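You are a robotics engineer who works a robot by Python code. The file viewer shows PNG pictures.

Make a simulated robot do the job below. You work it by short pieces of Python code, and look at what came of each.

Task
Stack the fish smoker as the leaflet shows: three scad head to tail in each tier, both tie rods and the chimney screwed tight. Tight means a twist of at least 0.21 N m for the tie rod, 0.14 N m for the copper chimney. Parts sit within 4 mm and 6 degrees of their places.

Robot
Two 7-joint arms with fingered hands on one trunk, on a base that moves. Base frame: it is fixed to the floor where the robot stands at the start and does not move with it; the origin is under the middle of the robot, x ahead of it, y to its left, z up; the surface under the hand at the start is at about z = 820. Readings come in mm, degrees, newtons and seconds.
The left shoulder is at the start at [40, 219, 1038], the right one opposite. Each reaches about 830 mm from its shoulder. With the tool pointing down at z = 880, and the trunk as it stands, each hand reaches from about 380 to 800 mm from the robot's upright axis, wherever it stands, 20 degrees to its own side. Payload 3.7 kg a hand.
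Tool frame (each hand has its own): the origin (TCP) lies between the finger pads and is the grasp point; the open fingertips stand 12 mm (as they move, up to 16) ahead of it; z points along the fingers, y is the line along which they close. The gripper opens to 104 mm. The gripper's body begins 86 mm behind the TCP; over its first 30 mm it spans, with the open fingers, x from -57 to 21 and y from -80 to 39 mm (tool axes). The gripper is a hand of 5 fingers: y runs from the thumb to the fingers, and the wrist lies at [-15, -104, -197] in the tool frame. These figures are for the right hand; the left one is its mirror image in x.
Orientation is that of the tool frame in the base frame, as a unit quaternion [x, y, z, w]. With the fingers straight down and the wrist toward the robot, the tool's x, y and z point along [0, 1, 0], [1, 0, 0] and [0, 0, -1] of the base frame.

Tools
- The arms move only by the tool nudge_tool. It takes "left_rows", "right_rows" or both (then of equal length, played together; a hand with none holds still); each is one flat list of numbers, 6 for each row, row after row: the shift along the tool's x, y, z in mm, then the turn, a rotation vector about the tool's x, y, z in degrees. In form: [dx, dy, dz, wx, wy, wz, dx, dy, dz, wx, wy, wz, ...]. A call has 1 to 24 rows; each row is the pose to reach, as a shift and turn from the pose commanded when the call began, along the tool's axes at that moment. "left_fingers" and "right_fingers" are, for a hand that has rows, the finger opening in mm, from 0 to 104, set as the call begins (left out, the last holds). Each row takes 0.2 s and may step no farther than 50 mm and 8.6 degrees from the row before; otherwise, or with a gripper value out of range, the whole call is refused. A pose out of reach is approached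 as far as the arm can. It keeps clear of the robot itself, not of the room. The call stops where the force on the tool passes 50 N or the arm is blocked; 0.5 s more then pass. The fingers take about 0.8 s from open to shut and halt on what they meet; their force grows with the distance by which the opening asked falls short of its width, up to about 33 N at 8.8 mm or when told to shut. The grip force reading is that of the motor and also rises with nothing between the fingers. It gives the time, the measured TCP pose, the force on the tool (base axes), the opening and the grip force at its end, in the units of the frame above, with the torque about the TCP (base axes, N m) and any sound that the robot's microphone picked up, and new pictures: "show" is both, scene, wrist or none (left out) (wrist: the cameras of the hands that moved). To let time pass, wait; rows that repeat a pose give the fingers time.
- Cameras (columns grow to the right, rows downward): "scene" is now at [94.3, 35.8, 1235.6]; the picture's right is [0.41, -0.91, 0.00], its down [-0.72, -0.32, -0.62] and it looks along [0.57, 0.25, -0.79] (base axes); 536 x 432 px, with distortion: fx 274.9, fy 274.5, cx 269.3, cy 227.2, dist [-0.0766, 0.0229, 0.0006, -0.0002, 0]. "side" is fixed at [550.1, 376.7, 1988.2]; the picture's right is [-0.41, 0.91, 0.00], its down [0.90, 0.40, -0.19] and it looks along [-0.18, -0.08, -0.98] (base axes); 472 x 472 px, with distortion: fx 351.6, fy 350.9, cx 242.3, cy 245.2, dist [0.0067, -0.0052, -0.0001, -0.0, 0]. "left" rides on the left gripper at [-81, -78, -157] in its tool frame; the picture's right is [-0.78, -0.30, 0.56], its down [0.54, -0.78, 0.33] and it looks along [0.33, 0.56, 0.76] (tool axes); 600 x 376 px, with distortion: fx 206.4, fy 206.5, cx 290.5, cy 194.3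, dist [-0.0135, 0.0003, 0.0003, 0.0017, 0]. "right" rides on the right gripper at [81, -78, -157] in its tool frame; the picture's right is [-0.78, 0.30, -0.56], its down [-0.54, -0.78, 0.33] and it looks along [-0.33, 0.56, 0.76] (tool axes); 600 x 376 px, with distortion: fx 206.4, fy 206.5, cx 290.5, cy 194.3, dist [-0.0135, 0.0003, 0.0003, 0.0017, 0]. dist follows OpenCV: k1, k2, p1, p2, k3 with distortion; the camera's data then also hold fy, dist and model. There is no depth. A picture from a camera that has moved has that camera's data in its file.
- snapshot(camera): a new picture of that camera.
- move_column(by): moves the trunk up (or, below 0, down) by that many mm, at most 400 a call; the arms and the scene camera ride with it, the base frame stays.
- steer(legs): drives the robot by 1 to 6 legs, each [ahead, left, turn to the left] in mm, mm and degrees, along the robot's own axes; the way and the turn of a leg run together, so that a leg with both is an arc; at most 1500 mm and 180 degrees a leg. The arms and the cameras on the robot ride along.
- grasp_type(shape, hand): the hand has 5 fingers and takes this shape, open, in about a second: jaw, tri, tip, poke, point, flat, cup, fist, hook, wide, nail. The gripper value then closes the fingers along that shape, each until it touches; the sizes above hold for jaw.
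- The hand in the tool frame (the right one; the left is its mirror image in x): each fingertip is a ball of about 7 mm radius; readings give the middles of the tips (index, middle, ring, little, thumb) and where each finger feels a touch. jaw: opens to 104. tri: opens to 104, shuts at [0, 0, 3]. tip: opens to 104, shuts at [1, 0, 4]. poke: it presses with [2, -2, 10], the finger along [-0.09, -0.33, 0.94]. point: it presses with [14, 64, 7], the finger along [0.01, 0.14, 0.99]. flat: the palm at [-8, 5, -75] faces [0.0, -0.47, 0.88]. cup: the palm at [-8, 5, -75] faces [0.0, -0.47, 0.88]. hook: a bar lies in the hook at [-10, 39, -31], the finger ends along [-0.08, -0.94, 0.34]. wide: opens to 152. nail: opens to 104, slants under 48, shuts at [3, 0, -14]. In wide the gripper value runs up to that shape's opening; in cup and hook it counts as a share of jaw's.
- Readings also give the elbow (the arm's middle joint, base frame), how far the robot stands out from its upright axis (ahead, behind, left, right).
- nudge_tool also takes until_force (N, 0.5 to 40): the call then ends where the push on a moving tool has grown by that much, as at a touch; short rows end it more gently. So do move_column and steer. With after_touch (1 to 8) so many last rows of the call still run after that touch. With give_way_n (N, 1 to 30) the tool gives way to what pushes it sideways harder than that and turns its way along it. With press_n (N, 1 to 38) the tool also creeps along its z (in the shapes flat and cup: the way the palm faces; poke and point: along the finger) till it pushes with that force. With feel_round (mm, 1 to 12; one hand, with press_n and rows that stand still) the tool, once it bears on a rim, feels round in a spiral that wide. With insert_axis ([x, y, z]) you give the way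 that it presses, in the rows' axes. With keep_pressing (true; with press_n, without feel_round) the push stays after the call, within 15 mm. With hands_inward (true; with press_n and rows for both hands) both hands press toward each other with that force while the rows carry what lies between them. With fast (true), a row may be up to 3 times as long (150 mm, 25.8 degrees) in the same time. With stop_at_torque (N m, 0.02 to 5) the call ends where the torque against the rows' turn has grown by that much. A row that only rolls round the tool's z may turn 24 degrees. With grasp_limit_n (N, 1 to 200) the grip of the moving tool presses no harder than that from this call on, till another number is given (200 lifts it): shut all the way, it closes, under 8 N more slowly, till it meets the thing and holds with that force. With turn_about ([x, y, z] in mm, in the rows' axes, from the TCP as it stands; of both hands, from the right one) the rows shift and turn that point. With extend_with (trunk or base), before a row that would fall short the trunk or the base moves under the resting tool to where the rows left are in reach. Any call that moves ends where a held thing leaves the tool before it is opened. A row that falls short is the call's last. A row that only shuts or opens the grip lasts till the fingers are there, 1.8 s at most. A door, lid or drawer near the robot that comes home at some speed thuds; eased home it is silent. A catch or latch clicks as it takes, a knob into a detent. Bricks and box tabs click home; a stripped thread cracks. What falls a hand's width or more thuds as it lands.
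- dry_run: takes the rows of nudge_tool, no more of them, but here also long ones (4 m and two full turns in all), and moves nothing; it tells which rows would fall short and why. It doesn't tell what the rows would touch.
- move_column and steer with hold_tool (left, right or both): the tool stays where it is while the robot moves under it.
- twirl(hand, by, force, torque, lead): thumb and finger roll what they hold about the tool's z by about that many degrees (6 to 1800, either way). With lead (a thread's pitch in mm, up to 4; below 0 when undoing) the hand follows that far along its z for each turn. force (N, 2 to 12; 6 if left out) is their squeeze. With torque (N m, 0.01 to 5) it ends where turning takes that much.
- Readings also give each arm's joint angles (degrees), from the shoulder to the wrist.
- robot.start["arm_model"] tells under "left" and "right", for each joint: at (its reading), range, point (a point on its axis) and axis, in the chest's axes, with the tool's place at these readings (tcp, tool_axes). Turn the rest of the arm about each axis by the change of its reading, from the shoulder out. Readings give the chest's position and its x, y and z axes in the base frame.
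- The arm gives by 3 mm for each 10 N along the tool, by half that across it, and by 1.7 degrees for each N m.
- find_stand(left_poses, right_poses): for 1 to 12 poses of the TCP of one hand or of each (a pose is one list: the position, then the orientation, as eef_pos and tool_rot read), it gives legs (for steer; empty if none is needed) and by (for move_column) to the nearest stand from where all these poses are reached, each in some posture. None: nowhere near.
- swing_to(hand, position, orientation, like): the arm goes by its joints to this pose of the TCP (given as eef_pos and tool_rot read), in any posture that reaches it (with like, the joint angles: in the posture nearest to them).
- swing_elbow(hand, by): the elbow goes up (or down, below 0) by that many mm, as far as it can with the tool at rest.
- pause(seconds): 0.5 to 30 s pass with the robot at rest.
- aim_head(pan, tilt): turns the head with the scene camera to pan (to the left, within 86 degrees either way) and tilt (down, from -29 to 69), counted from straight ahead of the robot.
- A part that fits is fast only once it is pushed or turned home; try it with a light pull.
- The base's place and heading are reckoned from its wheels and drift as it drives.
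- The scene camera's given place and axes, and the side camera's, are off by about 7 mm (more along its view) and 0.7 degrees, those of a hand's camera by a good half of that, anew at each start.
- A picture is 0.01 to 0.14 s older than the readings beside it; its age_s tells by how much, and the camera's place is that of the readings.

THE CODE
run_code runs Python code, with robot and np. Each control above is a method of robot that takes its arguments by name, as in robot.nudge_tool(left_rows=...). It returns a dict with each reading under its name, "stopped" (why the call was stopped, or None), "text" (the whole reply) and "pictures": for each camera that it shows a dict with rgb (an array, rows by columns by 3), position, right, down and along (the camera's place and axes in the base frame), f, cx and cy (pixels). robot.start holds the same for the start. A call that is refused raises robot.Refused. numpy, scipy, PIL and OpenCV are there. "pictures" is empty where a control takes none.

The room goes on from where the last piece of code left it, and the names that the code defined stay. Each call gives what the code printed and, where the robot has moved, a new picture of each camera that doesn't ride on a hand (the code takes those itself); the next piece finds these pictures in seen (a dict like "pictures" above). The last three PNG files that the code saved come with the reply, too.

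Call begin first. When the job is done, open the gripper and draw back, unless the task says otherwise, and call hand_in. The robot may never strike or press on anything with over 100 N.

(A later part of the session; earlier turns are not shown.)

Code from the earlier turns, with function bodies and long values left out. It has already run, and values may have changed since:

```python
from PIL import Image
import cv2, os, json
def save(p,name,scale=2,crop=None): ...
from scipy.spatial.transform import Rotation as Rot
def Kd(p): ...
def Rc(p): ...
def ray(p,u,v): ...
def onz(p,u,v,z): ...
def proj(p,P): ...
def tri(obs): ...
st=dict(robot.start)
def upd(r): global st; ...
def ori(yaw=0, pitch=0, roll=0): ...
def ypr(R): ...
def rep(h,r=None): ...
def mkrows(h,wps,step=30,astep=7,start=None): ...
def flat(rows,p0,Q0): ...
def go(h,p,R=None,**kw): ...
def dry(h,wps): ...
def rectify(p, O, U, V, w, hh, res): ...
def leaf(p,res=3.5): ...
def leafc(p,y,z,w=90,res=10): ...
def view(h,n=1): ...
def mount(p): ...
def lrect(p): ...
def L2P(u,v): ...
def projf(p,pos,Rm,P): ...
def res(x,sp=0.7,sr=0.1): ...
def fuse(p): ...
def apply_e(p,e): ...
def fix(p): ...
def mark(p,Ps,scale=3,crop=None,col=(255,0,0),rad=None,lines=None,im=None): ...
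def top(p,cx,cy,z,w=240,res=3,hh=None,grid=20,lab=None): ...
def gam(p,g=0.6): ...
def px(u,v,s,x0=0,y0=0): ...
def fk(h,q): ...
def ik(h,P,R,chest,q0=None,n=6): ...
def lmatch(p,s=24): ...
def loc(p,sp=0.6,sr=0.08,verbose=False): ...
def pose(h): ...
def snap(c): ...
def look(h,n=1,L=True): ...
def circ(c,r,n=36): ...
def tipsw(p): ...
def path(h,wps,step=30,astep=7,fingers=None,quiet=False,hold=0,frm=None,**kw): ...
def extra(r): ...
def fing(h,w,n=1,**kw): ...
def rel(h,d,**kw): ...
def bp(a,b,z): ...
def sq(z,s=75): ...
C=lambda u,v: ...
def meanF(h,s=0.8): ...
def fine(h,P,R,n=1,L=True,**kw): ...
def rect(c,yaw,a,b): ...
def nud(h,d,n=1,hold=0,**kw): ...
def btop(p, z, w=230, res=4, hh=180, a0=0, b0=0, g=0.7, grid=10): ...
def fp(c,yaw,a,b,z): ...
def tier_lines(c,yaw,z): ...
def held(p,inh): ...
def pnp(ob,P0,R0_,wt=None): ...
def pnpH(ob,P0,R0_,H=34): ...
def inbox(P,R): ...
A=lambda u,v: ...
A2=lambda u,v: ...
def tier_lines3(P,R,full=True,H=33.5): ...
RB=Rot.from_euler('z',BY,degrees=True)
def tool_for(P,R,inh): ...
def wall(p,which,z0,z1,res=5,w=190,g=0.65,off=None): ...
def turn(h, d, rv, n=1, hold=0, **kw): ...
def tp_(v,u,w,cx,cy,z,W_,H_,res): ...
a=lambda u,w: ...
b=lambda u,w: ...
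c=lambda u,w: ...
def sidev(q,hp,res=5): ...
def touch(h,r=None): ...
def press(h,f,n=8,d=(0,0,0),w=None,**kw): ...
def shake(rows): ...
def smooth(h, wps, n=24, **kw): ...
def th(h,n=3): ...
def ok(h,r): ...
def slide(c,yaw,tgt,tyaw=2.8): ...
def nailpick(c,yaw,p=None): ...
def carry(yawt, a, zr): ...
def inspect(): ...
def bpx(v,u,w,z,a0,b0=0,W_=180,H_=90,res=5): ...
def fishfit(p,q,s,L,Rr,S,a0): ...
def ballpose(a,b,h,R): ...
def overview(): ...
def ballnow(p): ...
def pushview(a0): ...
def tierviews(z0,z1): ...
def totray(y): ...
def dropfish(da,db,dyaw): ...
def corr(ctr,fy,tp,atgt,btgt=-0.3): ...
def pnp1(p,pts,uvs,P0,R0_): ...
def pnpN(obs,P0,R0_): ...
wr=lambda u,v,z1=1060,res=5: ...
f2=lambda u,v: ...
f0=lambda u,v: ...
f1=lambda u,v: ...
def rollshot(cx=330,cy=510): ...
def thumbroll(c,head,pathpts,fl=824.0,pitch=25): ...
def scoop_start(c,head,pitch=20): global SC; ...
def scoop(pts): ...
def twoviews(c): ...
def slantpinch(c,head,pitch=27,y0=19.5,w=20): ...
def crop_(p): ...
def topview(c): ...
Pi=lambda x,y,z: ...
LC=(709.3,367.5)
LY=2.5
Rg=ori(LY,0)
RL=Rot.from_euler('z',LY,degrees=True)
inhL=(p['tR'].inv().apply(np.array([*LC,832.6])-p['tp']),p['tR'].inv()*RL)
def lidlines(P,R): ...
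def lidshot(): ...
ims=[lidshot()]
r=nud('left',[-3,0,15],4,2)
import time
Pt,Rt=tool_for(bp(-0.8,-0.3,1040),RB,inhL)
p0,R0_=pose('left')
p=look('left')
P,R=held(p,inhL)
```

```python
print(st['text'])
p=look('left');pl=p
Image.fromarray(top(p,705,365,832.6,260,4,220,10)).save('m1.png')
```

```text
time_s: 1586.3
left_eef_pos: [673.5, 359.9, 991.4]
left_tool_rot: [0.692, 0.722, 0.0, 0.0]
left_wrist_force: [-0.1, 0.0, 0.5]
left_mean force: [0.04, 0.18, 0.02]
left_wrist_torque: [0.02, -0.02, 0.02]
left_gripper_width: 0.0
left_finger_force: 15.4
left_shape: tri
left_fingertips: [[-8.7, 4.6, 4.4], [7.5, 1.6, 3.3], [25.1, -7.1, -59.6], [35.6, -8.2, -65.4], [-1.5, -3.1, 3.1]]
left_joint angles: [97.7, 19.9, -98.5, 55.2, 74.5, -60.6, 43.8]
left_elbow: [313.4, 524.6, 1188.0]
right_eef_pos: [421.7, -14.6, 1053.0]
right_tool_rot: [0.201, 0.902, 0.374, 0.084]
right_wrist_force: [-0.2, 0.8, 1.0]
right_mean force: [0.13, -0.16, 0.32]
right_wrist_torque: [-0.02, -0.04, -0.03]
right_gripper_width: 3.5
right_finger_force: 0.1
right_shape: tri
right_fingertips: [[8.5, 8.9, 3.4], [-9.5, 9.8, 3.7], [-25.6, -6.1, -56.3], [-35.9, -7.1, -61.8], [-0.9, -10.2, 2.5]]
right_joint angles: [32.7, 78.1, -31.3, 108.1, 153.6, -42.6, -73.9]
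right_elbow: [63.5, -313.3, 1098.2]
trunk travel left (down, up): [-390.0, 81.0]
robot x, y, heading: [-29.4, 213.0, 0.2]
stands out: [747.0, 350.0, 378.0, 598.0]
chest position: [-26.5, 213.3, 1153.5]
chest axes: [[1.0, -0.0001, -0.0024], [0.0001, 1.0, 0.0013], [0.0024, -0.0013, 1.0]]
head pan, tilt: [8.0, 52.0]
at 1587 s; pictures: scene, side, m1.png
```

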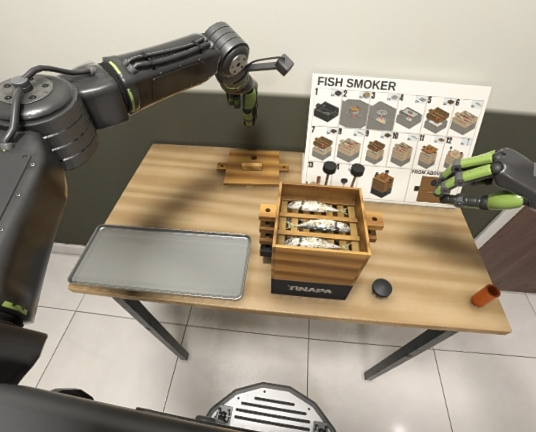

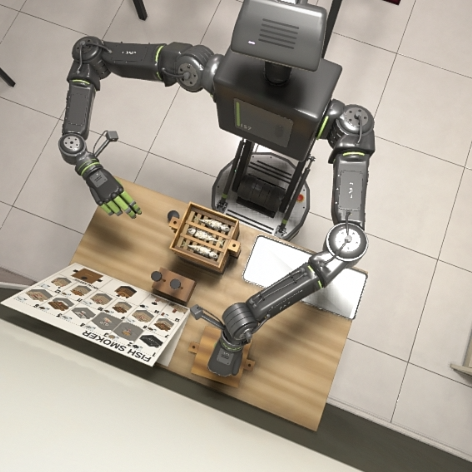

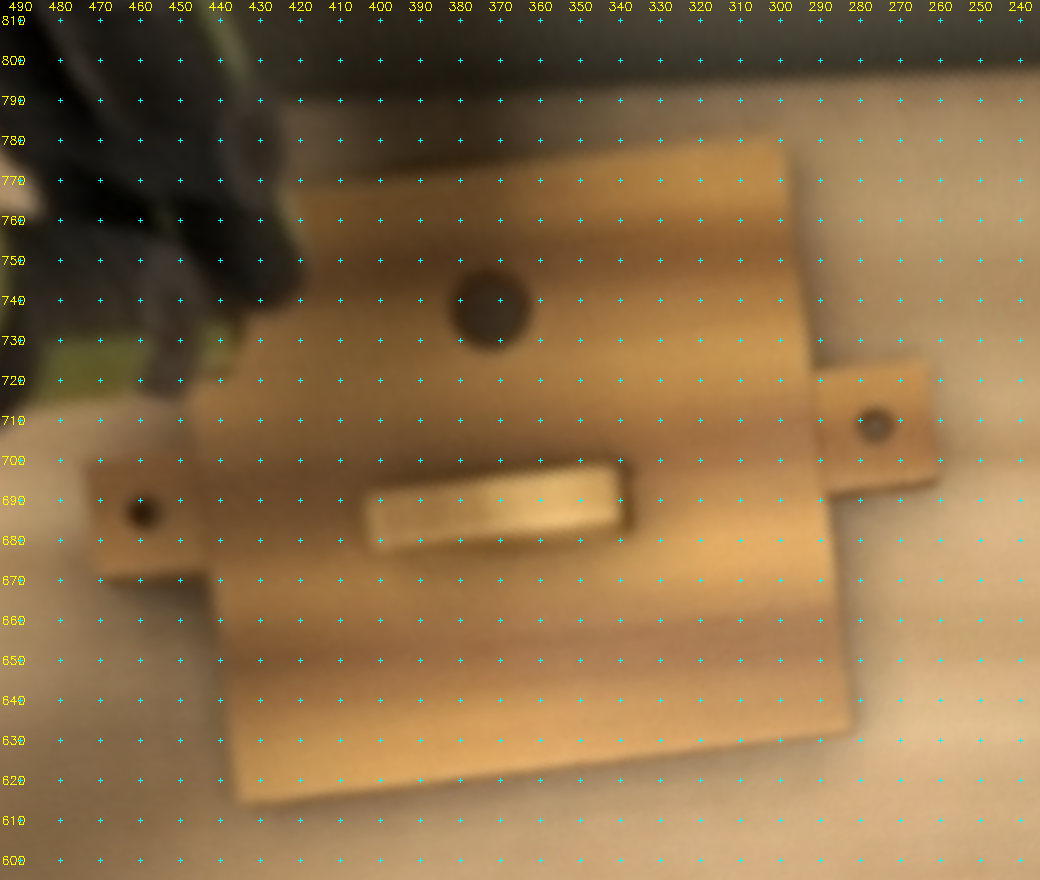

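```python
s=loc(fix(snap('scene')),3,0.3)
Image.fromarray(top(s,540,350,822,700,1.5,540,50)).save('m1.png')
s2=fix(snap('side'))
Image.fromarray(top(s2,540,250,822,900,1.3,540,50)).save('m2.png')
```

```text
at 1587 s; pictures: m1.png, m2.png
```

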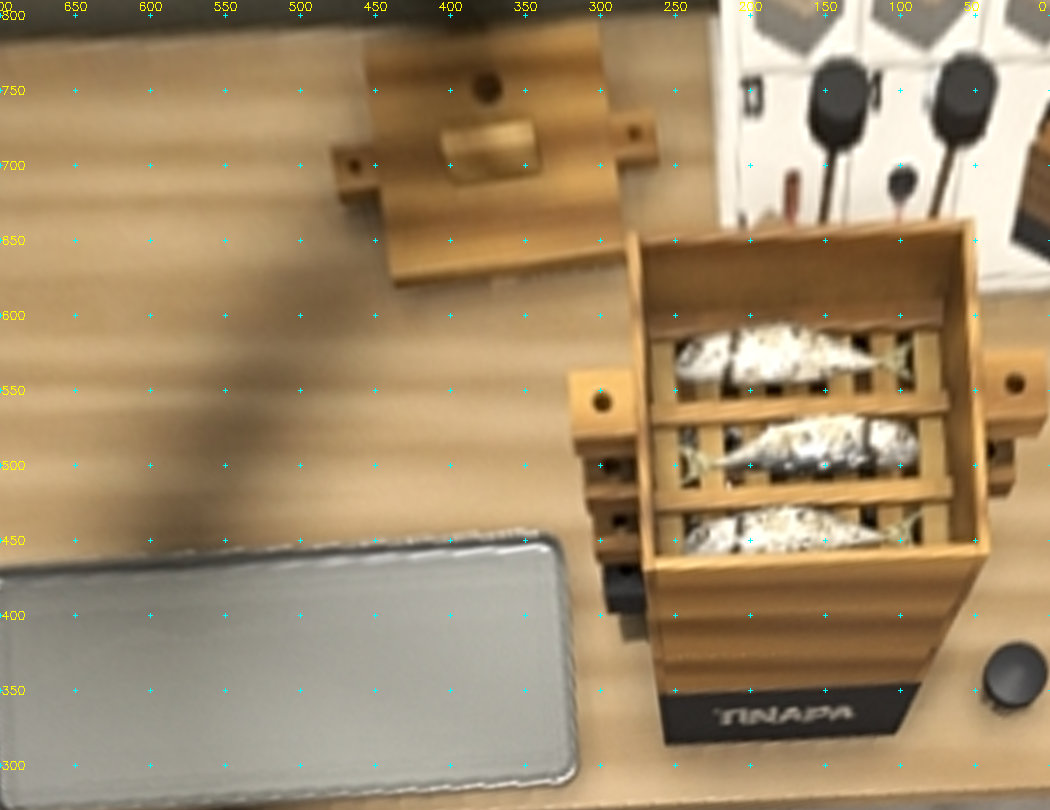

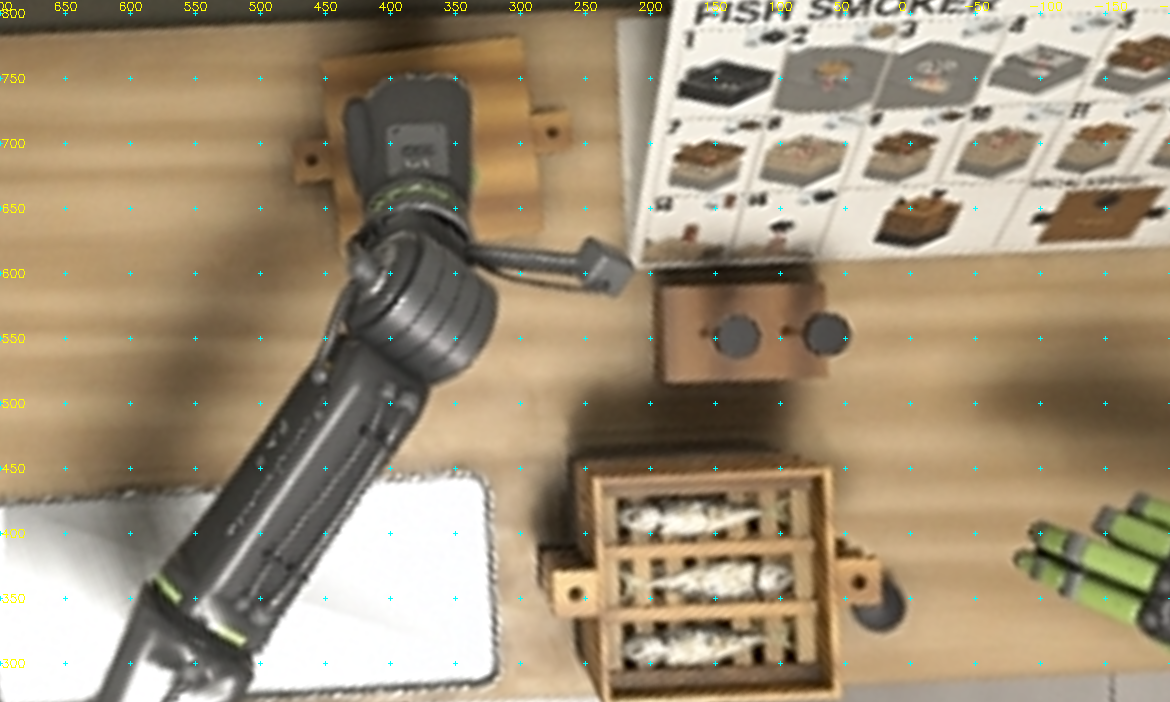

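```python
LP=np.array([697.8,367.9,832.6]);LR=Rot.from_euler('z',6.7,degrees=True)
upd(robot.grasp_type(shape='jaw',hand='left'))
fing('left',34)
print(st['left_fingertips'])
H=LP+LR.apply([-14.7,-3,0])
go('left',H+[0,0,55],ori(6.7))
p=fine('left',H+[0,0,40],ori(6.7))
Image.fromarray(mark(p,tipsw(p),scale=3,crop=(220,60,440,330),rad=7,lines=lidlines(LP,LR))).save('m1.png')
r=nud('left',[0,0,-34],n=10,until_force=2);rep('left');print(r.get('left_touch'),st['left_fingertips'])
p=look('left');print(p['tp'])
Image.fromarray(mark(p,tipsw(p),scale=3,crop=(220,60,440,330),rad=7,lines=lidlines(LP,LR))).save('m2.png')
```

```text
left t 1589.6 pos [673.1 364.7 990.9] ypr [ 2.3 -0.   0. ] F [0.0, -0.3, 0.1] T [0.0, -0.01, -0.02] w 35.6 gf 0.2 stop None
   > left_mean force: [-0.09, -0.05, -0.12]
   > right_mean force: [0.21, 0.17, 0.07]
[[-5.5, 23.2, 4.0], [10.3, 24.4, 3.6], [26.6, 24.3, -0.2], [43.0, 26.5, -11.7], [-0.6, -24.7, 1.4]]
left t 1590.9 pos [681.8 365.  889.9] ypr [ 6.9 -0.   0. ] F [-0.6, -0.2, -0.6] T [0.0, 0.02, -0.03] w 35.5 gf 0.0 stop None
at [685.4 362.9 871.8] [ 6.9  0.1 -0. ]
   > stopped in row 10 (left hand): the force on the tool changed by as much as was asked; the commanded pose now lies on the row's line, as far along as the tool go
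left t 1594.9 pos [685.5 362.8 844. ] ypr [ 6.9  0.1 -0.1] F [-0.1, -0.1, 0.9] T [-0.03, -0.01, 0.04] w 36.3 gf 0.0 stop stopped in row 10 (left hand): the force on the tool changed by as much as was asked; the commanded pose now lies on the row's line, as far along as the tool got
[[-10.0, 24.8, 11.8], None, None, None, [-4.0, -28.0, 12.2]] [[-6.2, 24.3, 3.4], [10.3, 24.4, 3.6], [26.6, 24.3, -0.2], [43.0, 26.5, -11.7], [0.6, -25.1, 3.4]]
[685.1 362.5 844.8]
at 1595 s; pictures: scene, side, m1.png, m2.png
```

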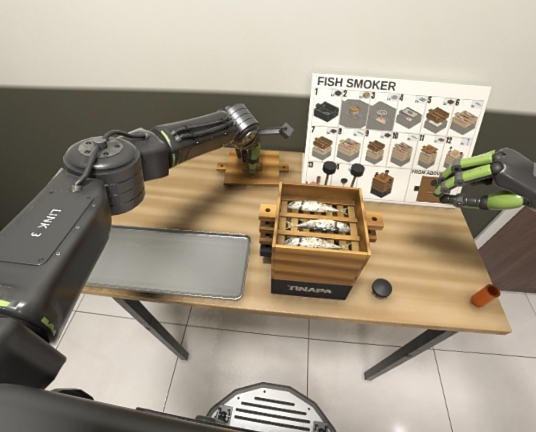

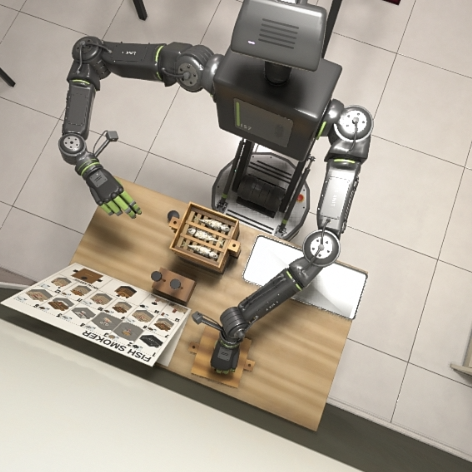

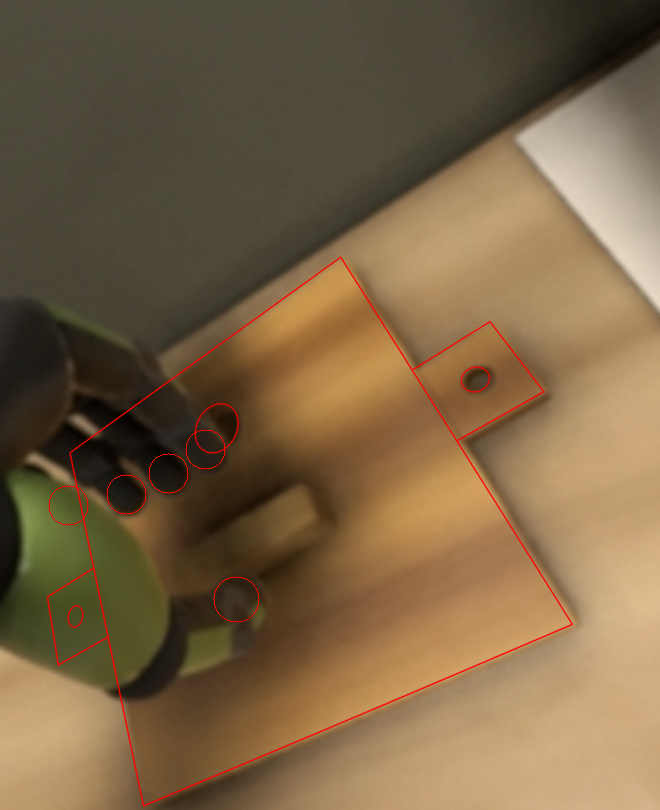

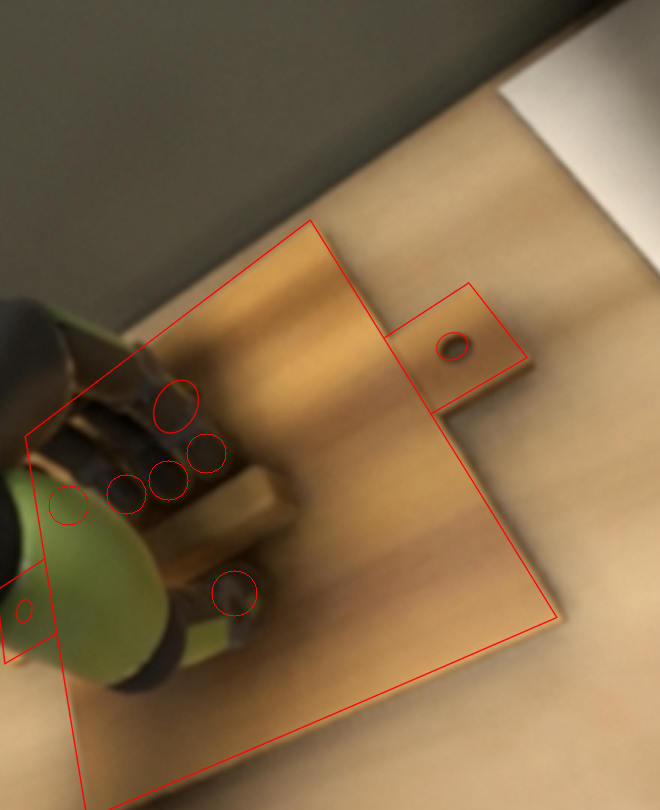

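```python
nud('left',[-1,0,0.5])
fing('left',0,3,grasp_limit_n=15);print(st['left_fingertips'])
def stat(h='left'):
    t=st.get(h+'_touch');print(st['time_s'],pose(h)[0],'w',st[h+'_gripper_width'],'gf',st[h+'_finger_force'],'\n   tips',st[h+'_fingertips'],'\n   touch',t)
p=look('left');inhL=(p['tR'].inv().apply(LP-p['tp']),p['tR'].inv()*LR);print(inhL[0])
ims=[lidshot()]
nud('left',[0,0,9],n=3,hold=2);stat();ims.append(lidshot())
upd(robot.pause(seconds=4));stat();ims.append(lidshot())
Image.fromarray(np.hstack(ims)).save('m1.png')
```

```text
left t 1598.0 pos [684.  361.9 844.3] ypr [ 6.8  0.2 -0. ] F [-0.7, -0.7, -0.4] T [-0.03, -0.02, 0.0] w 9.3 gf 15.4 stop None
   > left_mean force: [0.12, -0.06, 0.31]
   > left_touch: [[-6.6, 4.3, 4.5], [10.8, 4.0, 4.1], -, -, [-0.3, -9.8, 3.0]]
   > right_mean force: [-0.08, -0.08, 0.12]
[[-5.6, 7.0, 3.7], [11.9, 9.5, 3.6], [27.9, 10.0, -0.9], [43.3, 4.4, -12.0], [-0.6, -15.7, 3.3]]
[ 3.4 14.9 12.1]
1600.1 [684.6 362.8 853.8] w 8.3 gf 14.4 
   tips [[-5.1, 10.1, 4.0], [11.9, 9.5, 3.6], [27.9, 9.0, -1.2], [43.3, 4.4, -12.0], [-0.6, -15.7, 3.3]] 
   touch [[-5.8, 4.4, 4.1], [10.3, 3.9, 3.0], [27.2, 3.3, -1.6], None, [0.2, -10.4, 2.9]]
1604.6 [684.8 362.7 854. ] w 7.5 gf 15.5 
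   tips [[-5.1, 10.1, 4.0], [10.5, 8.3, 3.7], [27.9, 9.0, -1.2], [43.3, 4.4, -12.0], [-0.6, -15.7, 3.3]] 
   touch [[-5.9, 3.3, 4.4], [11.3, 3.9, 3.8], None, None, [-0.5, -9.8, 3.5]]
at 1605 s; pictures: scene, side, m1.png
```

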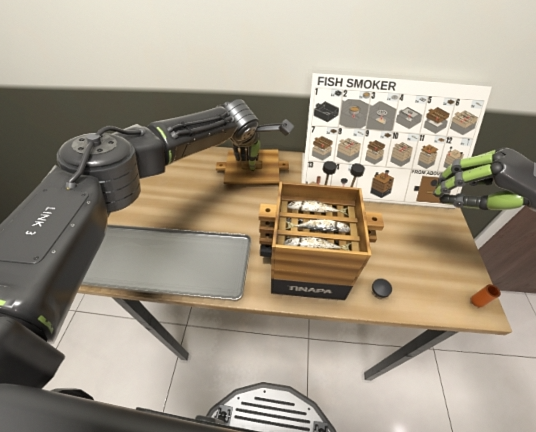

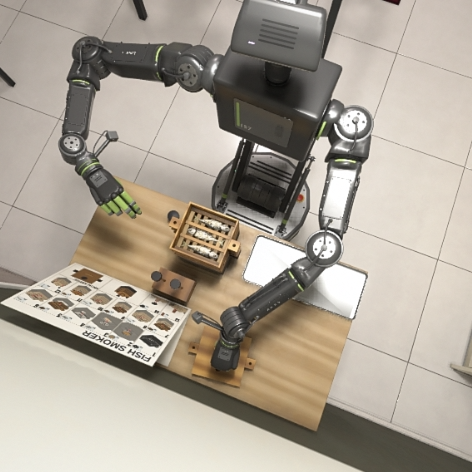

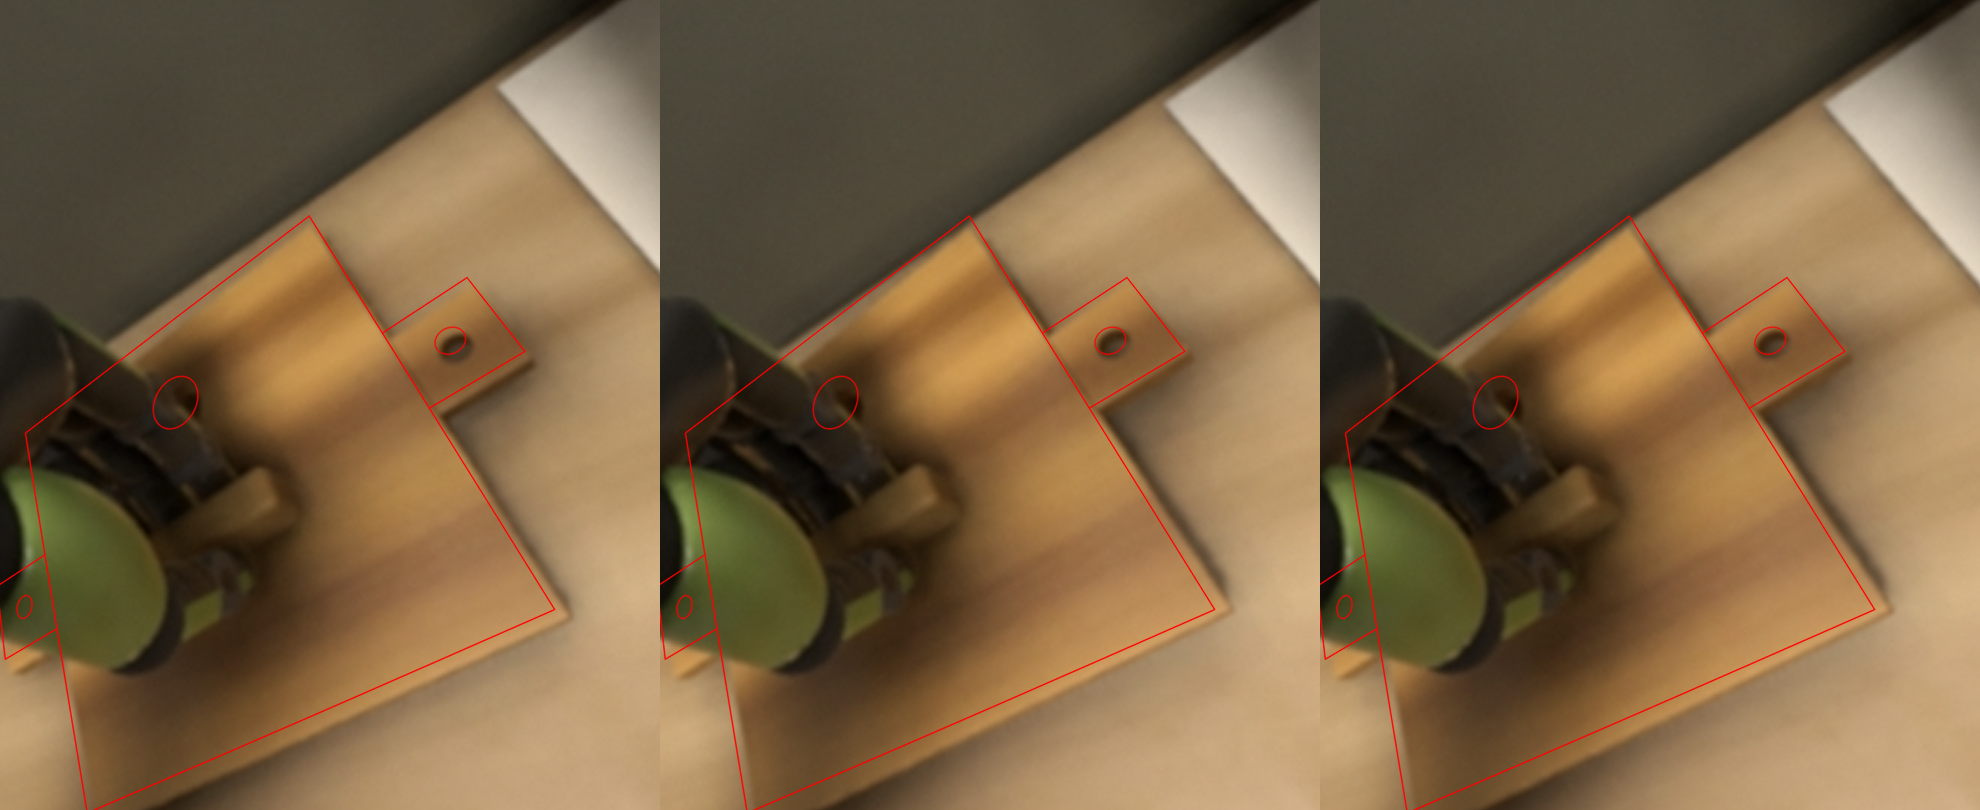

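```python
ims=[]
smooth('left',[((570,395,855),ori(2.8))],n=10);stat();ims.append(lidshot())
rows=[[0,0,-z,0,0,0] for z in [5,15,25,30,30,25,15,5,0,0]*2]
shake(rows);stat();ims.append(lidshot())
shake(rows);stat();ims.append(lidshot())
Image.fromarray(np.hstack(ims)).save('m1.png')
```

```text
left t 1607.9 pos [568.2 394.8 854.9] ypr [2.8 0.1 0.4] F [0.6, 0.7, -1.2] T [-0.02, -0.03, -0.04] w 8.1 gf 15.5 stop None
   > left_touch: [[-5.7, 3.7, 3.9], [9.9, 3.2, 3.4], -, -, [1.5, -10.9, 3.2]]
1607.9 [568.2 394.8 854.9] w 8.1 gf 15.5 
   tips [[-5.9, 7.9, 3.7], [9.9, 8.1, 4.2], [27.9, 9.0, -1.2], [43.3, 4.4, -12.0], [-0.2, -16.3, 2.8]] 
   touch [[-5.7, 3.7, 3.9], [9.9, 3.2, 3.4], None, None, [1.5, -10.9, 3.2]]
1612.6 [569.3 396.3 854.2] 6.4 15.2 [[-7.1, 4.4, 3.9], [10.7, 1.5, 3.3], None, None, [-0.7, -11.6, 3.0]] None
1612.6 [569.3 396.3 854.2] w 6.4 gf 15.2 
   tips [[-6.0, 8.9, 3.9], [11.3, 6.4, 3.2], [27.9, 9.0, -1.2], [43.3, 4.4, -12.0], [-1.0, -16.2, 2.6]] 
   touch [[-7.1, 4.4, 3.9], [10.7, 1.5, 3.3], None, None, [-0.7, -11.6, 3.0]]
1617.5 [568.8 396.2 854.5] 6.4 15.3 [[-5.6, 3.6, 3.5], [10.8, 2.8, 3.0], None, None, [1.4, -10.8, 3.0]] None
1617.5 [568.8 396.2 854.5] w 6.4 gf 15.3 
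   tips [[-6.2, 8.1, 4.1], [10.7, 8.2, 3.3], [27.9, 9.0, -1.2], [43.3, 4.4, -12.0], [1.1, -15.6, 2.9]] 
   touch [[-5.6, 3.6, 3.5], [10.8, 2.8, 3.0], None, None, [1.4, -10.8, 3.0]]
at 1618 s; pictures: scene, side, m1.png
```

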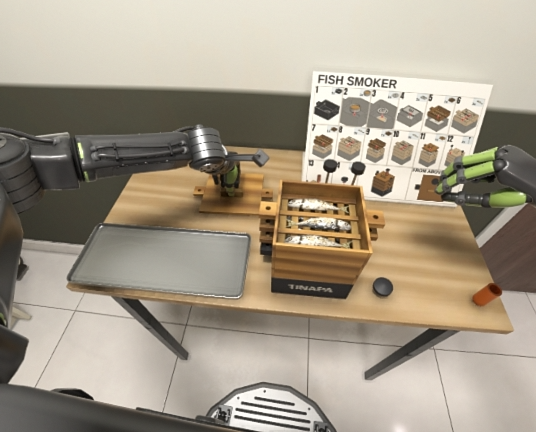

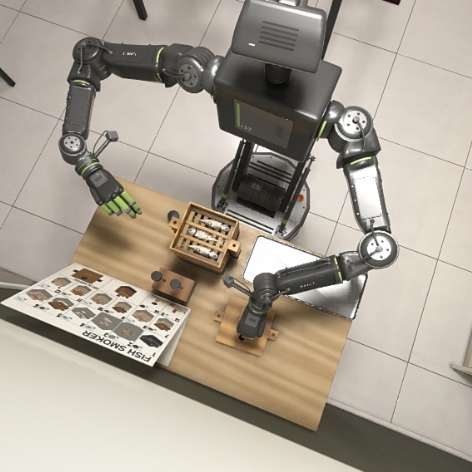

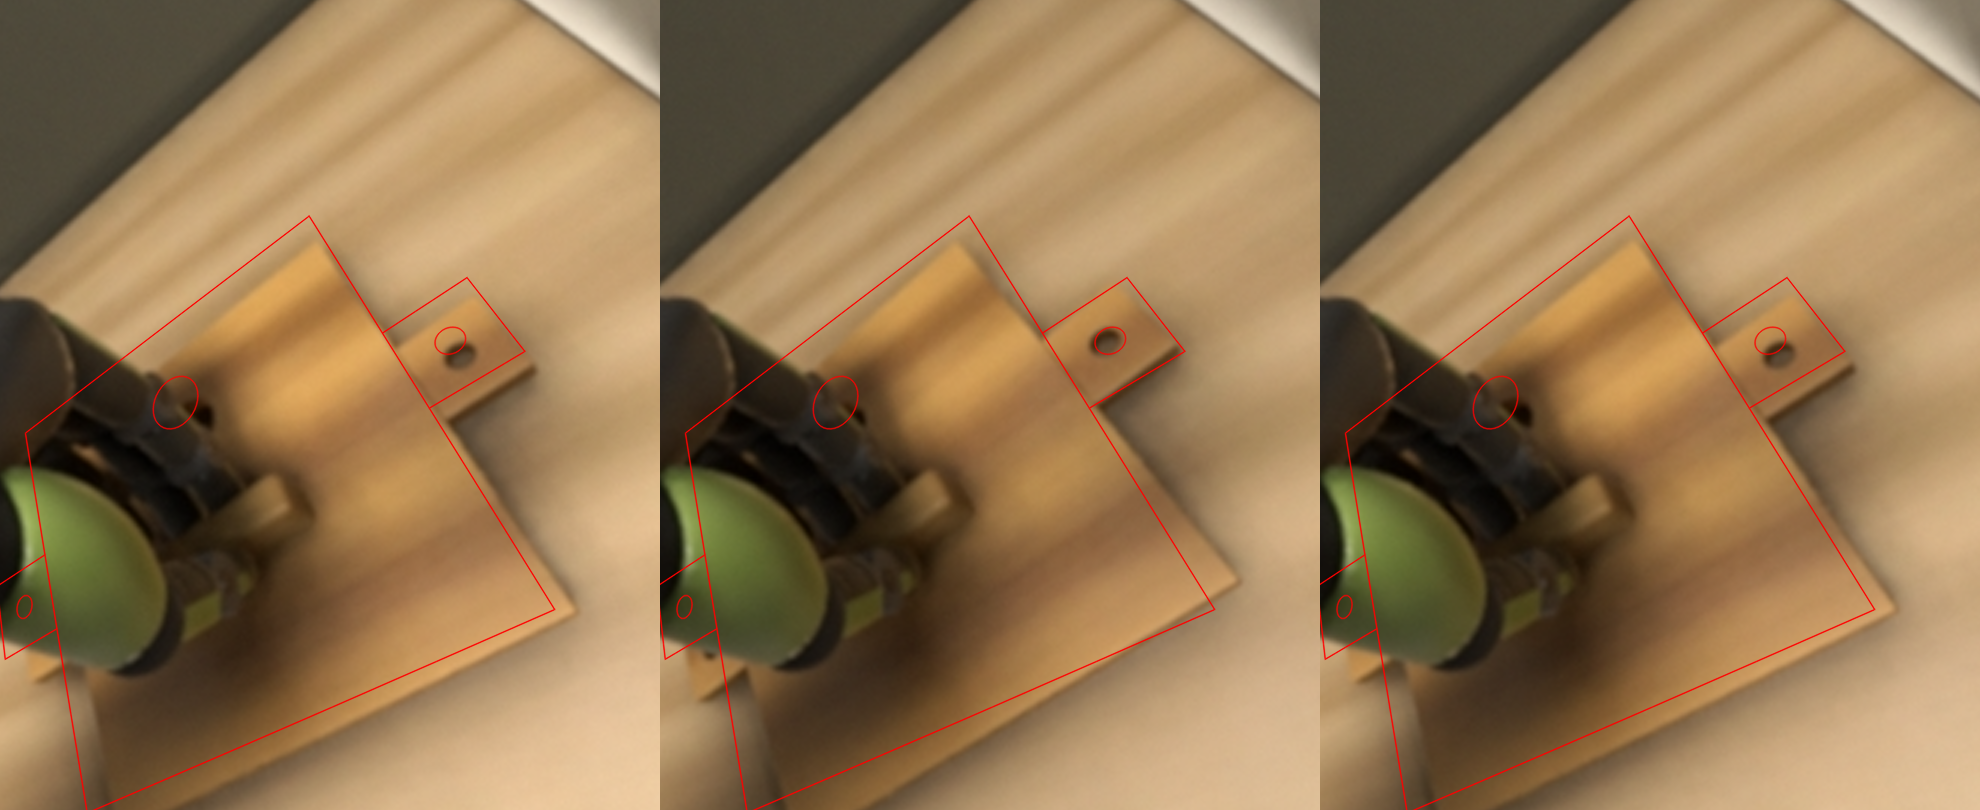

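```python
def holepx(p,guess,r=16):
    g=cv2.cvtColor(np.asarray(p['rgb']).astype(np.uint8),cv2.COLOR_RGB2GRAY).astype(np.float32)
    d=cv2.GaussianBlur(g,(0,0),2.2)-cv2.GaussianBlur(g,(0,0),5)
    u,v=int(guess[0]),int(guess[1]);w=d[v-r:v+r+1,u-r:u+r+1];i,j=np.unravel_index(w.argmin(),w.shape);i+=v-r;j+=u-r
    fx=lambda a,b,c:0.5*(a-c)/(a-2*b+c)
    return np.array([j+fx(*d[i,j-1:j+2]),i+fx(*d[i-1:i+2,j])])
def watch(n=16,dt=0.08,g=(371,176)):
    out=[]
    for i in range(n):
        r=robot.snapshot(camera='left');pic=r['pictures']['left'];out.append([r.get('time_s',0),*holepx(pic,g)]);time.sleep(dt)
    return np.array(out)
nud('left',[0,0,6],n=2,hold=1)
print(watch().round(2).tolist());stat()
```

```text
[[0.0, 371.77, 177.56], [0.0, 371.77, 177.56], [0.0, 371.75, 177.56], [0.0, 371.77, 177.55], [0.0, 371.77, 177.53], [0.0, 371.81, 177.57], [0.0, 371.75, 177.56], [0.0, 371.75, 177.57], [0.0, 371.77, 177.58], [0.0, 371.74, 177.56], [0.0, 371.79, 177.56], [0.0, 371.78, 177.54], [0.0, 371.79, 177.57], [0.0, 371.78, 177.56], [0.0, 371.76, 177.58], [0.0, 371.74, 177.53]]
1618.7 [568.9 395.9 860.8] w 6.7 gf 14.8 
   tips [[-6.2, 8.1, 4.1], [10.7, 8.2, 3.3], [27.9, 9.0, -1.2], [43.3, 4.4, -12.0], [1.1, -15.6, 2.9]] 
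   touch [[-6.6, 4.2, 3.9], [11.1, 2.9, 3.2], None, None, [1.2, -10.0, 3.0]]
at 1619 s; pictures: scene, side
```

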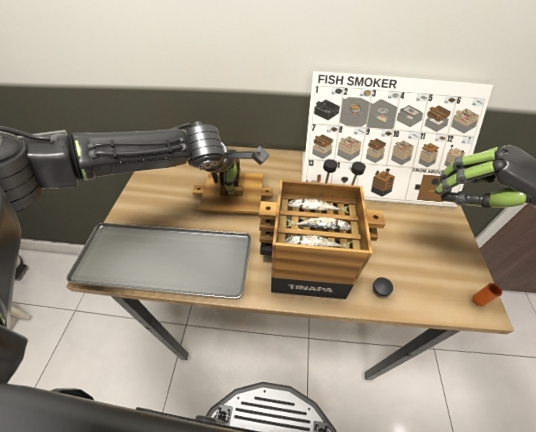

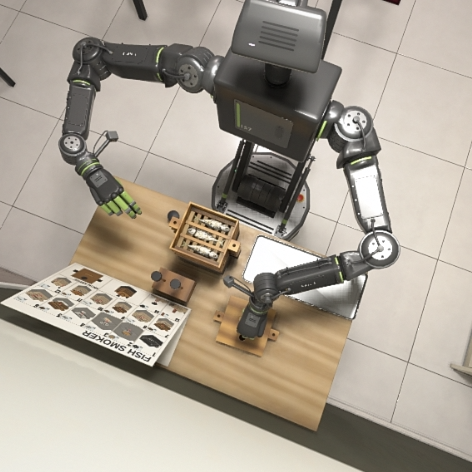

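```python
def watch(n=8,g=(371,176),h='left'):
    for i in range(n):
        upd(robot.pause(seconds=0.5+0.013*i));pic=robot.snapshot(camera=h)['pictures'][h]
        t=st.get(h+'_touch')
        print(st['time_s'],holepx(pic,g).round(1),st[h+'_gripper_width'],st[h+'_finger_force'],None if t is None else ['-' if x is None else x[1] for x in t],st[h+'_wrist_torque'])
watch(10)
r=nud('left',[0,0,-18],n=8,until_force=2.5);rep('left')
Image.fromarray(lidshot()).save('m1.png')
```

```text
1619.2 [371.9 177.6] 6.7 14.8 [4.0, 3.5, '-', '-', -10.7] [0.02, 0.01, -0.01]
1619.7 [370.7 175.9] 6.4 15.1 [3.6, 2.8, '-', '-', -10.4] [-0.01, 0.02, 0.0]
1620.2 [370.5 176. ] 6.4 15.2 [3.6, 3.7, '-', '-', -10.6] [-0.02, 0.02, -0.02]
1620.8 [370.6 175.9] 6.4 14.8 [4.3, 3.6, '-', '-', -10.6] [0.01, 0.01, -0.02]
1621.3 [370.6 175.9] 6.4 15.2 [3.4, 2.9, '-', '-', -11.0] [-0.03, 0.0, -0.02]
1622.0 [370.7 175.9] 6.4 15.3 [3.8, 3.3, '-', '-', -10.2] [-0.03, -0.02, -0.03]
1622.5 [370.8 176.5] 6.3 14.9 [4.4, 3.7, '-', '-', -10.7] [0.01, 0.05, -0.01]
1623.2 [370.7 176.5] 6.3 15.3 [4.3, 3.2, '-', '-', -10.3] [-0.02, -0.01, 0.01]
1623.8 [370.8 176.5] 6.3 14.6 [3.9, 3.0, '-', '-', -10.3] [0.01, 0.03, 0.01]
1624.3 [370.7 176.5] 6.3 15.0 [4.3, 3.3, '-', '-', -10.0] [-0.02, 0.02, -0.01]
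   > stopped in row 5 (left hand): the force on the tool changed by as much as was asked; the commanded pose now lies on the row's line, as far along as the tool got
left t 1625.9 pos [571.3 394.5 855. ] ypr [2.8 0.1 0.4] F [-0.5, 0.0, -1.7] T [0.01, -0.03, 0.02] w 6.6 gf 15.6 stop stopped in row 5 (left hand): the force on the tool changed by as much as was asked; the commanded pose now lies on the row's line, as far along as the tool got
at 1626 s; pictures: scene, side, m1.png
```

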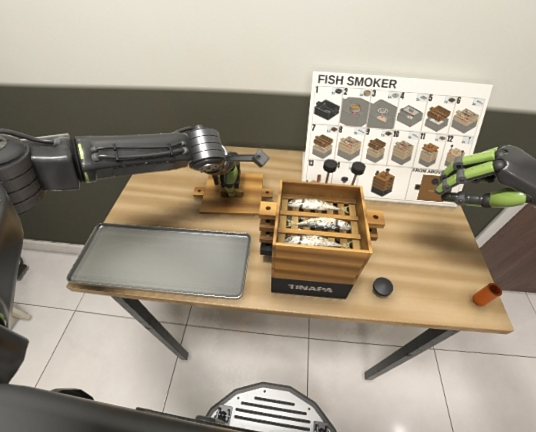

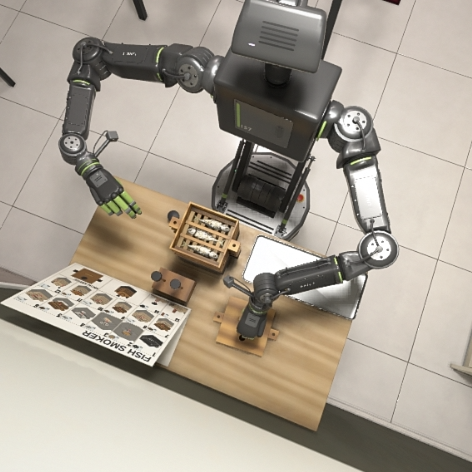

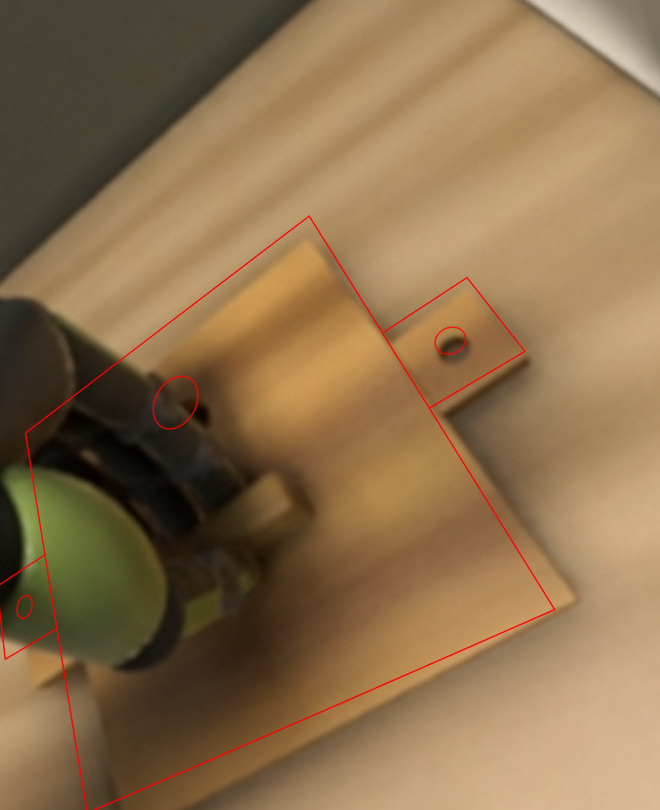

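```python
r=nud('left',[0,0,-10],n=6,until_force=5);rep('left')
fing('left',34,2)
nud('left',[0,0,70],n=4,hold=1)
p=look('left')
Image.fromarray(top(p,585,395,832.6,260,4,220,10)).save('m1.png')
```

```text
> stopped in row 4 (left hand): the force on the tool changed by as much as was asked; the commanded pose now lies on the row's line, as far along as the tool got
left t 1627.7 pos [571.  394.5 854.8] ypr [2.8 0.1 0.4] F [0.0, -0.4, 0.3] T [-0.02, -0.02, 0.03] w 6.7 gf 14.5 stop stopped in row 4 (left hand): the force on the tool changed by as much as was asked; the commanded pose now lies on the row's line, as far along as the tool got
left t 1629.1 pos [569.4 394.9 852.2] ypr [2.8 0.1 0.4] F [-1.4, -0.6, -0.4] T [0.02, 0.06, 0.03] w 33.7 gf 0.1 stop None
   > left_mean force: [0.24, 0.11, 0.34]
   > right_mean force: [-0.01, 0.09, -0.02]
at 1631 s; pictures: scene, side, m1.png
```

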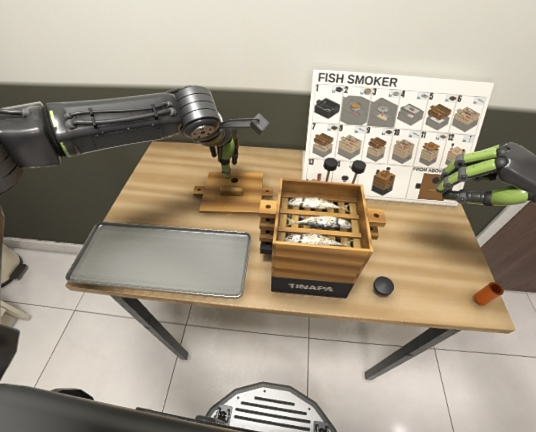

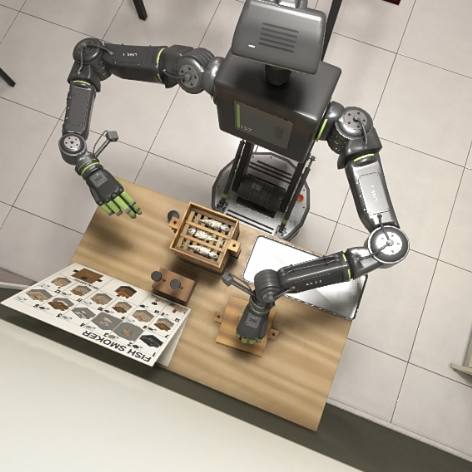

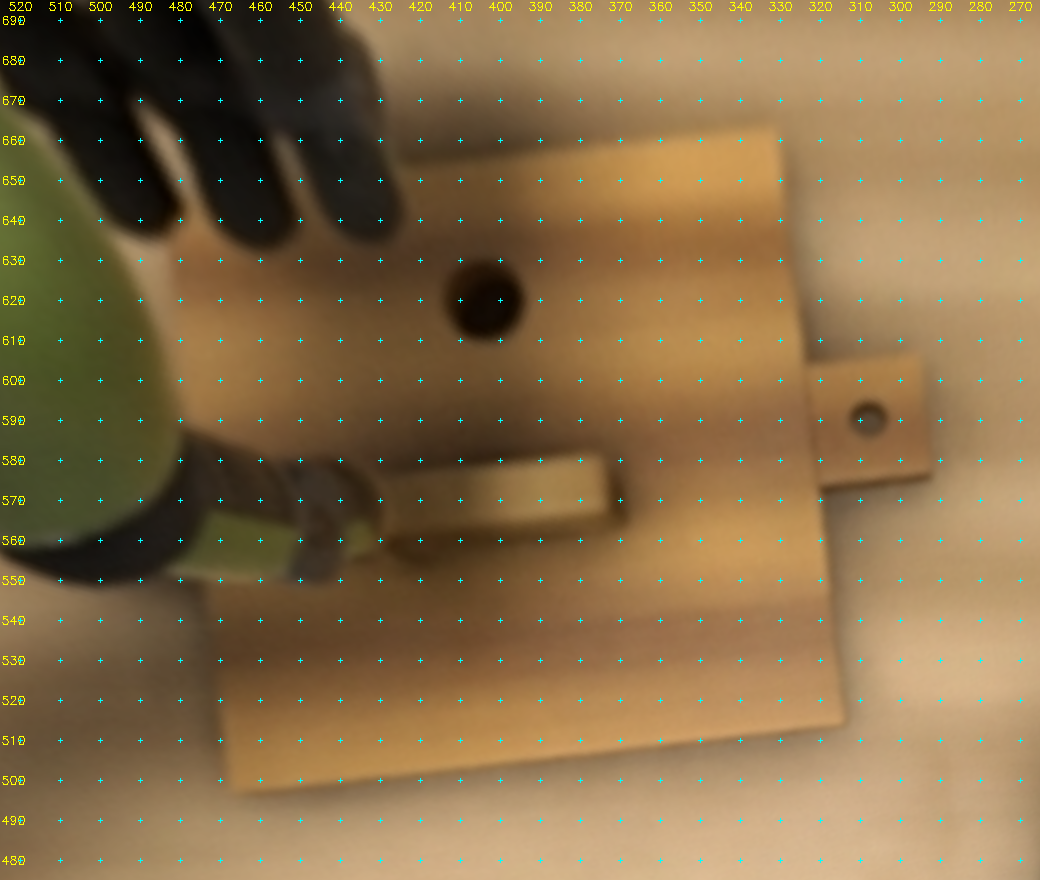

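```python
LP=np.array([579.9,399.3,832.6]);LR=Rot.from_euler('z',6.5,degrees=True)
def griplid(shape,f,yaw,db=0):
    global inhL
    if st['left_shape']!=shape: upd(robot.grasp_type(shape=shape,hand='left'))
    fing('left',30)
    H=LP+LR.apply([-14.7,db,0])
    go('left',H+[0,0,40],ori(yaw),quiet=True)
    p=fine('left',H+[0,0,20],ori(yaw))
    r=nud('left',[0,0,-14],n=7,until_force=2);rep('left')
    fing('left',0,3,grasp_limit_n=f)
    p=look('left');inhL=(p['tR'].inv().apply(LP-p['tp']),p['tR'].inv()*LR);print(inhL[0])
griplid('tri',24,6.5)
ims=[]
nud('left',[0,0,14],n=5,hold=1);stat();ims.append(lidshot())
nud('left',[0,60,0],n=12,hold=1);nud('left',[0,-60,0],n=12,hold=1);nud('left',[60,0,0],n=12,hold=1);nud('left',[-60,0,0],n=12,hold=1);stat();ims.append(lidshot())
upd(robot.move_column(by=25));print(st['time_s']);upd(robot.move_column(by=-25));stat();ims.append(lidshot())
Image.fromarray(np.hstack(ims)).save('m1.png')
```

```text
left t 1634.0 pos [569.  395.4 923.9] ypr [2.8 0.1 0.4] F [0.9, -0.2, 0.3] T [0.0, 0.0, -0.01] w 29.5 gf 0.1 stop None
   > left_mean force: [0.02, 0.05, -0.05]
   > right_mean force: [-0.11, -0.14, -0.06]
at [564.4 396.2 853.2] [ 6.3 -0.2  0.1]
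   > stopped in row 7 (left hand): the force on the tool changed by as much as was asked; the commanded pose now lies on the row's line, as far along as the tool got
left t 1638.5 pos [565.2 397.7 843.8] ypr [ 6.3 -0.1  0.1] F [-0.4, -0.2, 0.8] T [0.02, -0.02, -0.05] w 30.7 gf 0.1 stop stopped in row 7 (left hand): the force on the tool changed by as much as was asked; the commanded pose now lies on the row's line, as far along as the tool got
left t 1639.6 pos [563.8 396.2 845.2] ypr [ 6.5 -0.2  0.2] F [0.4, 0.5, 0.6] T [0.0, -0.05, 0.04] w 9.3 gf 17.4 stop None
   > left_mean force: [0.26, 0.18, 0.91]
   > left_touch: [[-8.2, 8.1, 5.4], -, -, -, [-0.1, -6.5, 3.0]]
   > right_mean force: [0.01, -0.16, 0.32]
[ 1.6 16.7 12.1]
1641.5 [564.5 397.8 858. ] w 8.8 gf 24.3 
   tips [[-8.5, 11.3, 4.1], [8.5, 11.2, 3.1], [25.7, -3.3, -65.9], [37.4, -5.3, -71.5], [0.4, -11.9, 2.8]] 
   touch [[-8.3, 6.9, 4.3], [8.0, 7.2, 3.9], None, None, [-0.4, -6.6, 3.3]]
1652.8 [565.  398.2 858.4] w 7.8 gf 24.2 
   tips [[-8.7, 11.2, 3.6], [9.3, 10.7, 3.4], [25.7, -3.3, -65.9], [37.4, -5.3, -71.5], [0.1, -11.8, 2.9]] 
   touch [[-9.1, 7.0, 4.0], [9.1, 7.4, 4.5], None, None, [-0.2, -7.1, 3.2]]
1654.3
1655.3 [565.1 395.6 858.8] w 7.8 gf 24.4 
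   tips [[-8.7, 11.2, 3.6], [9.3, 10.7, 3.4], [25.7, -3.3, -65.9], [37.4, -5.3, -71.5], [0.1, -11.8, 2.9]] 
   touch [[-9.0, 7.1, 3.7], [8.7, 6.1, 3.6], None, None, [-0.2, -7.8, 3.5]]
at 1656 s; pictures: scene, side, m1.png
```

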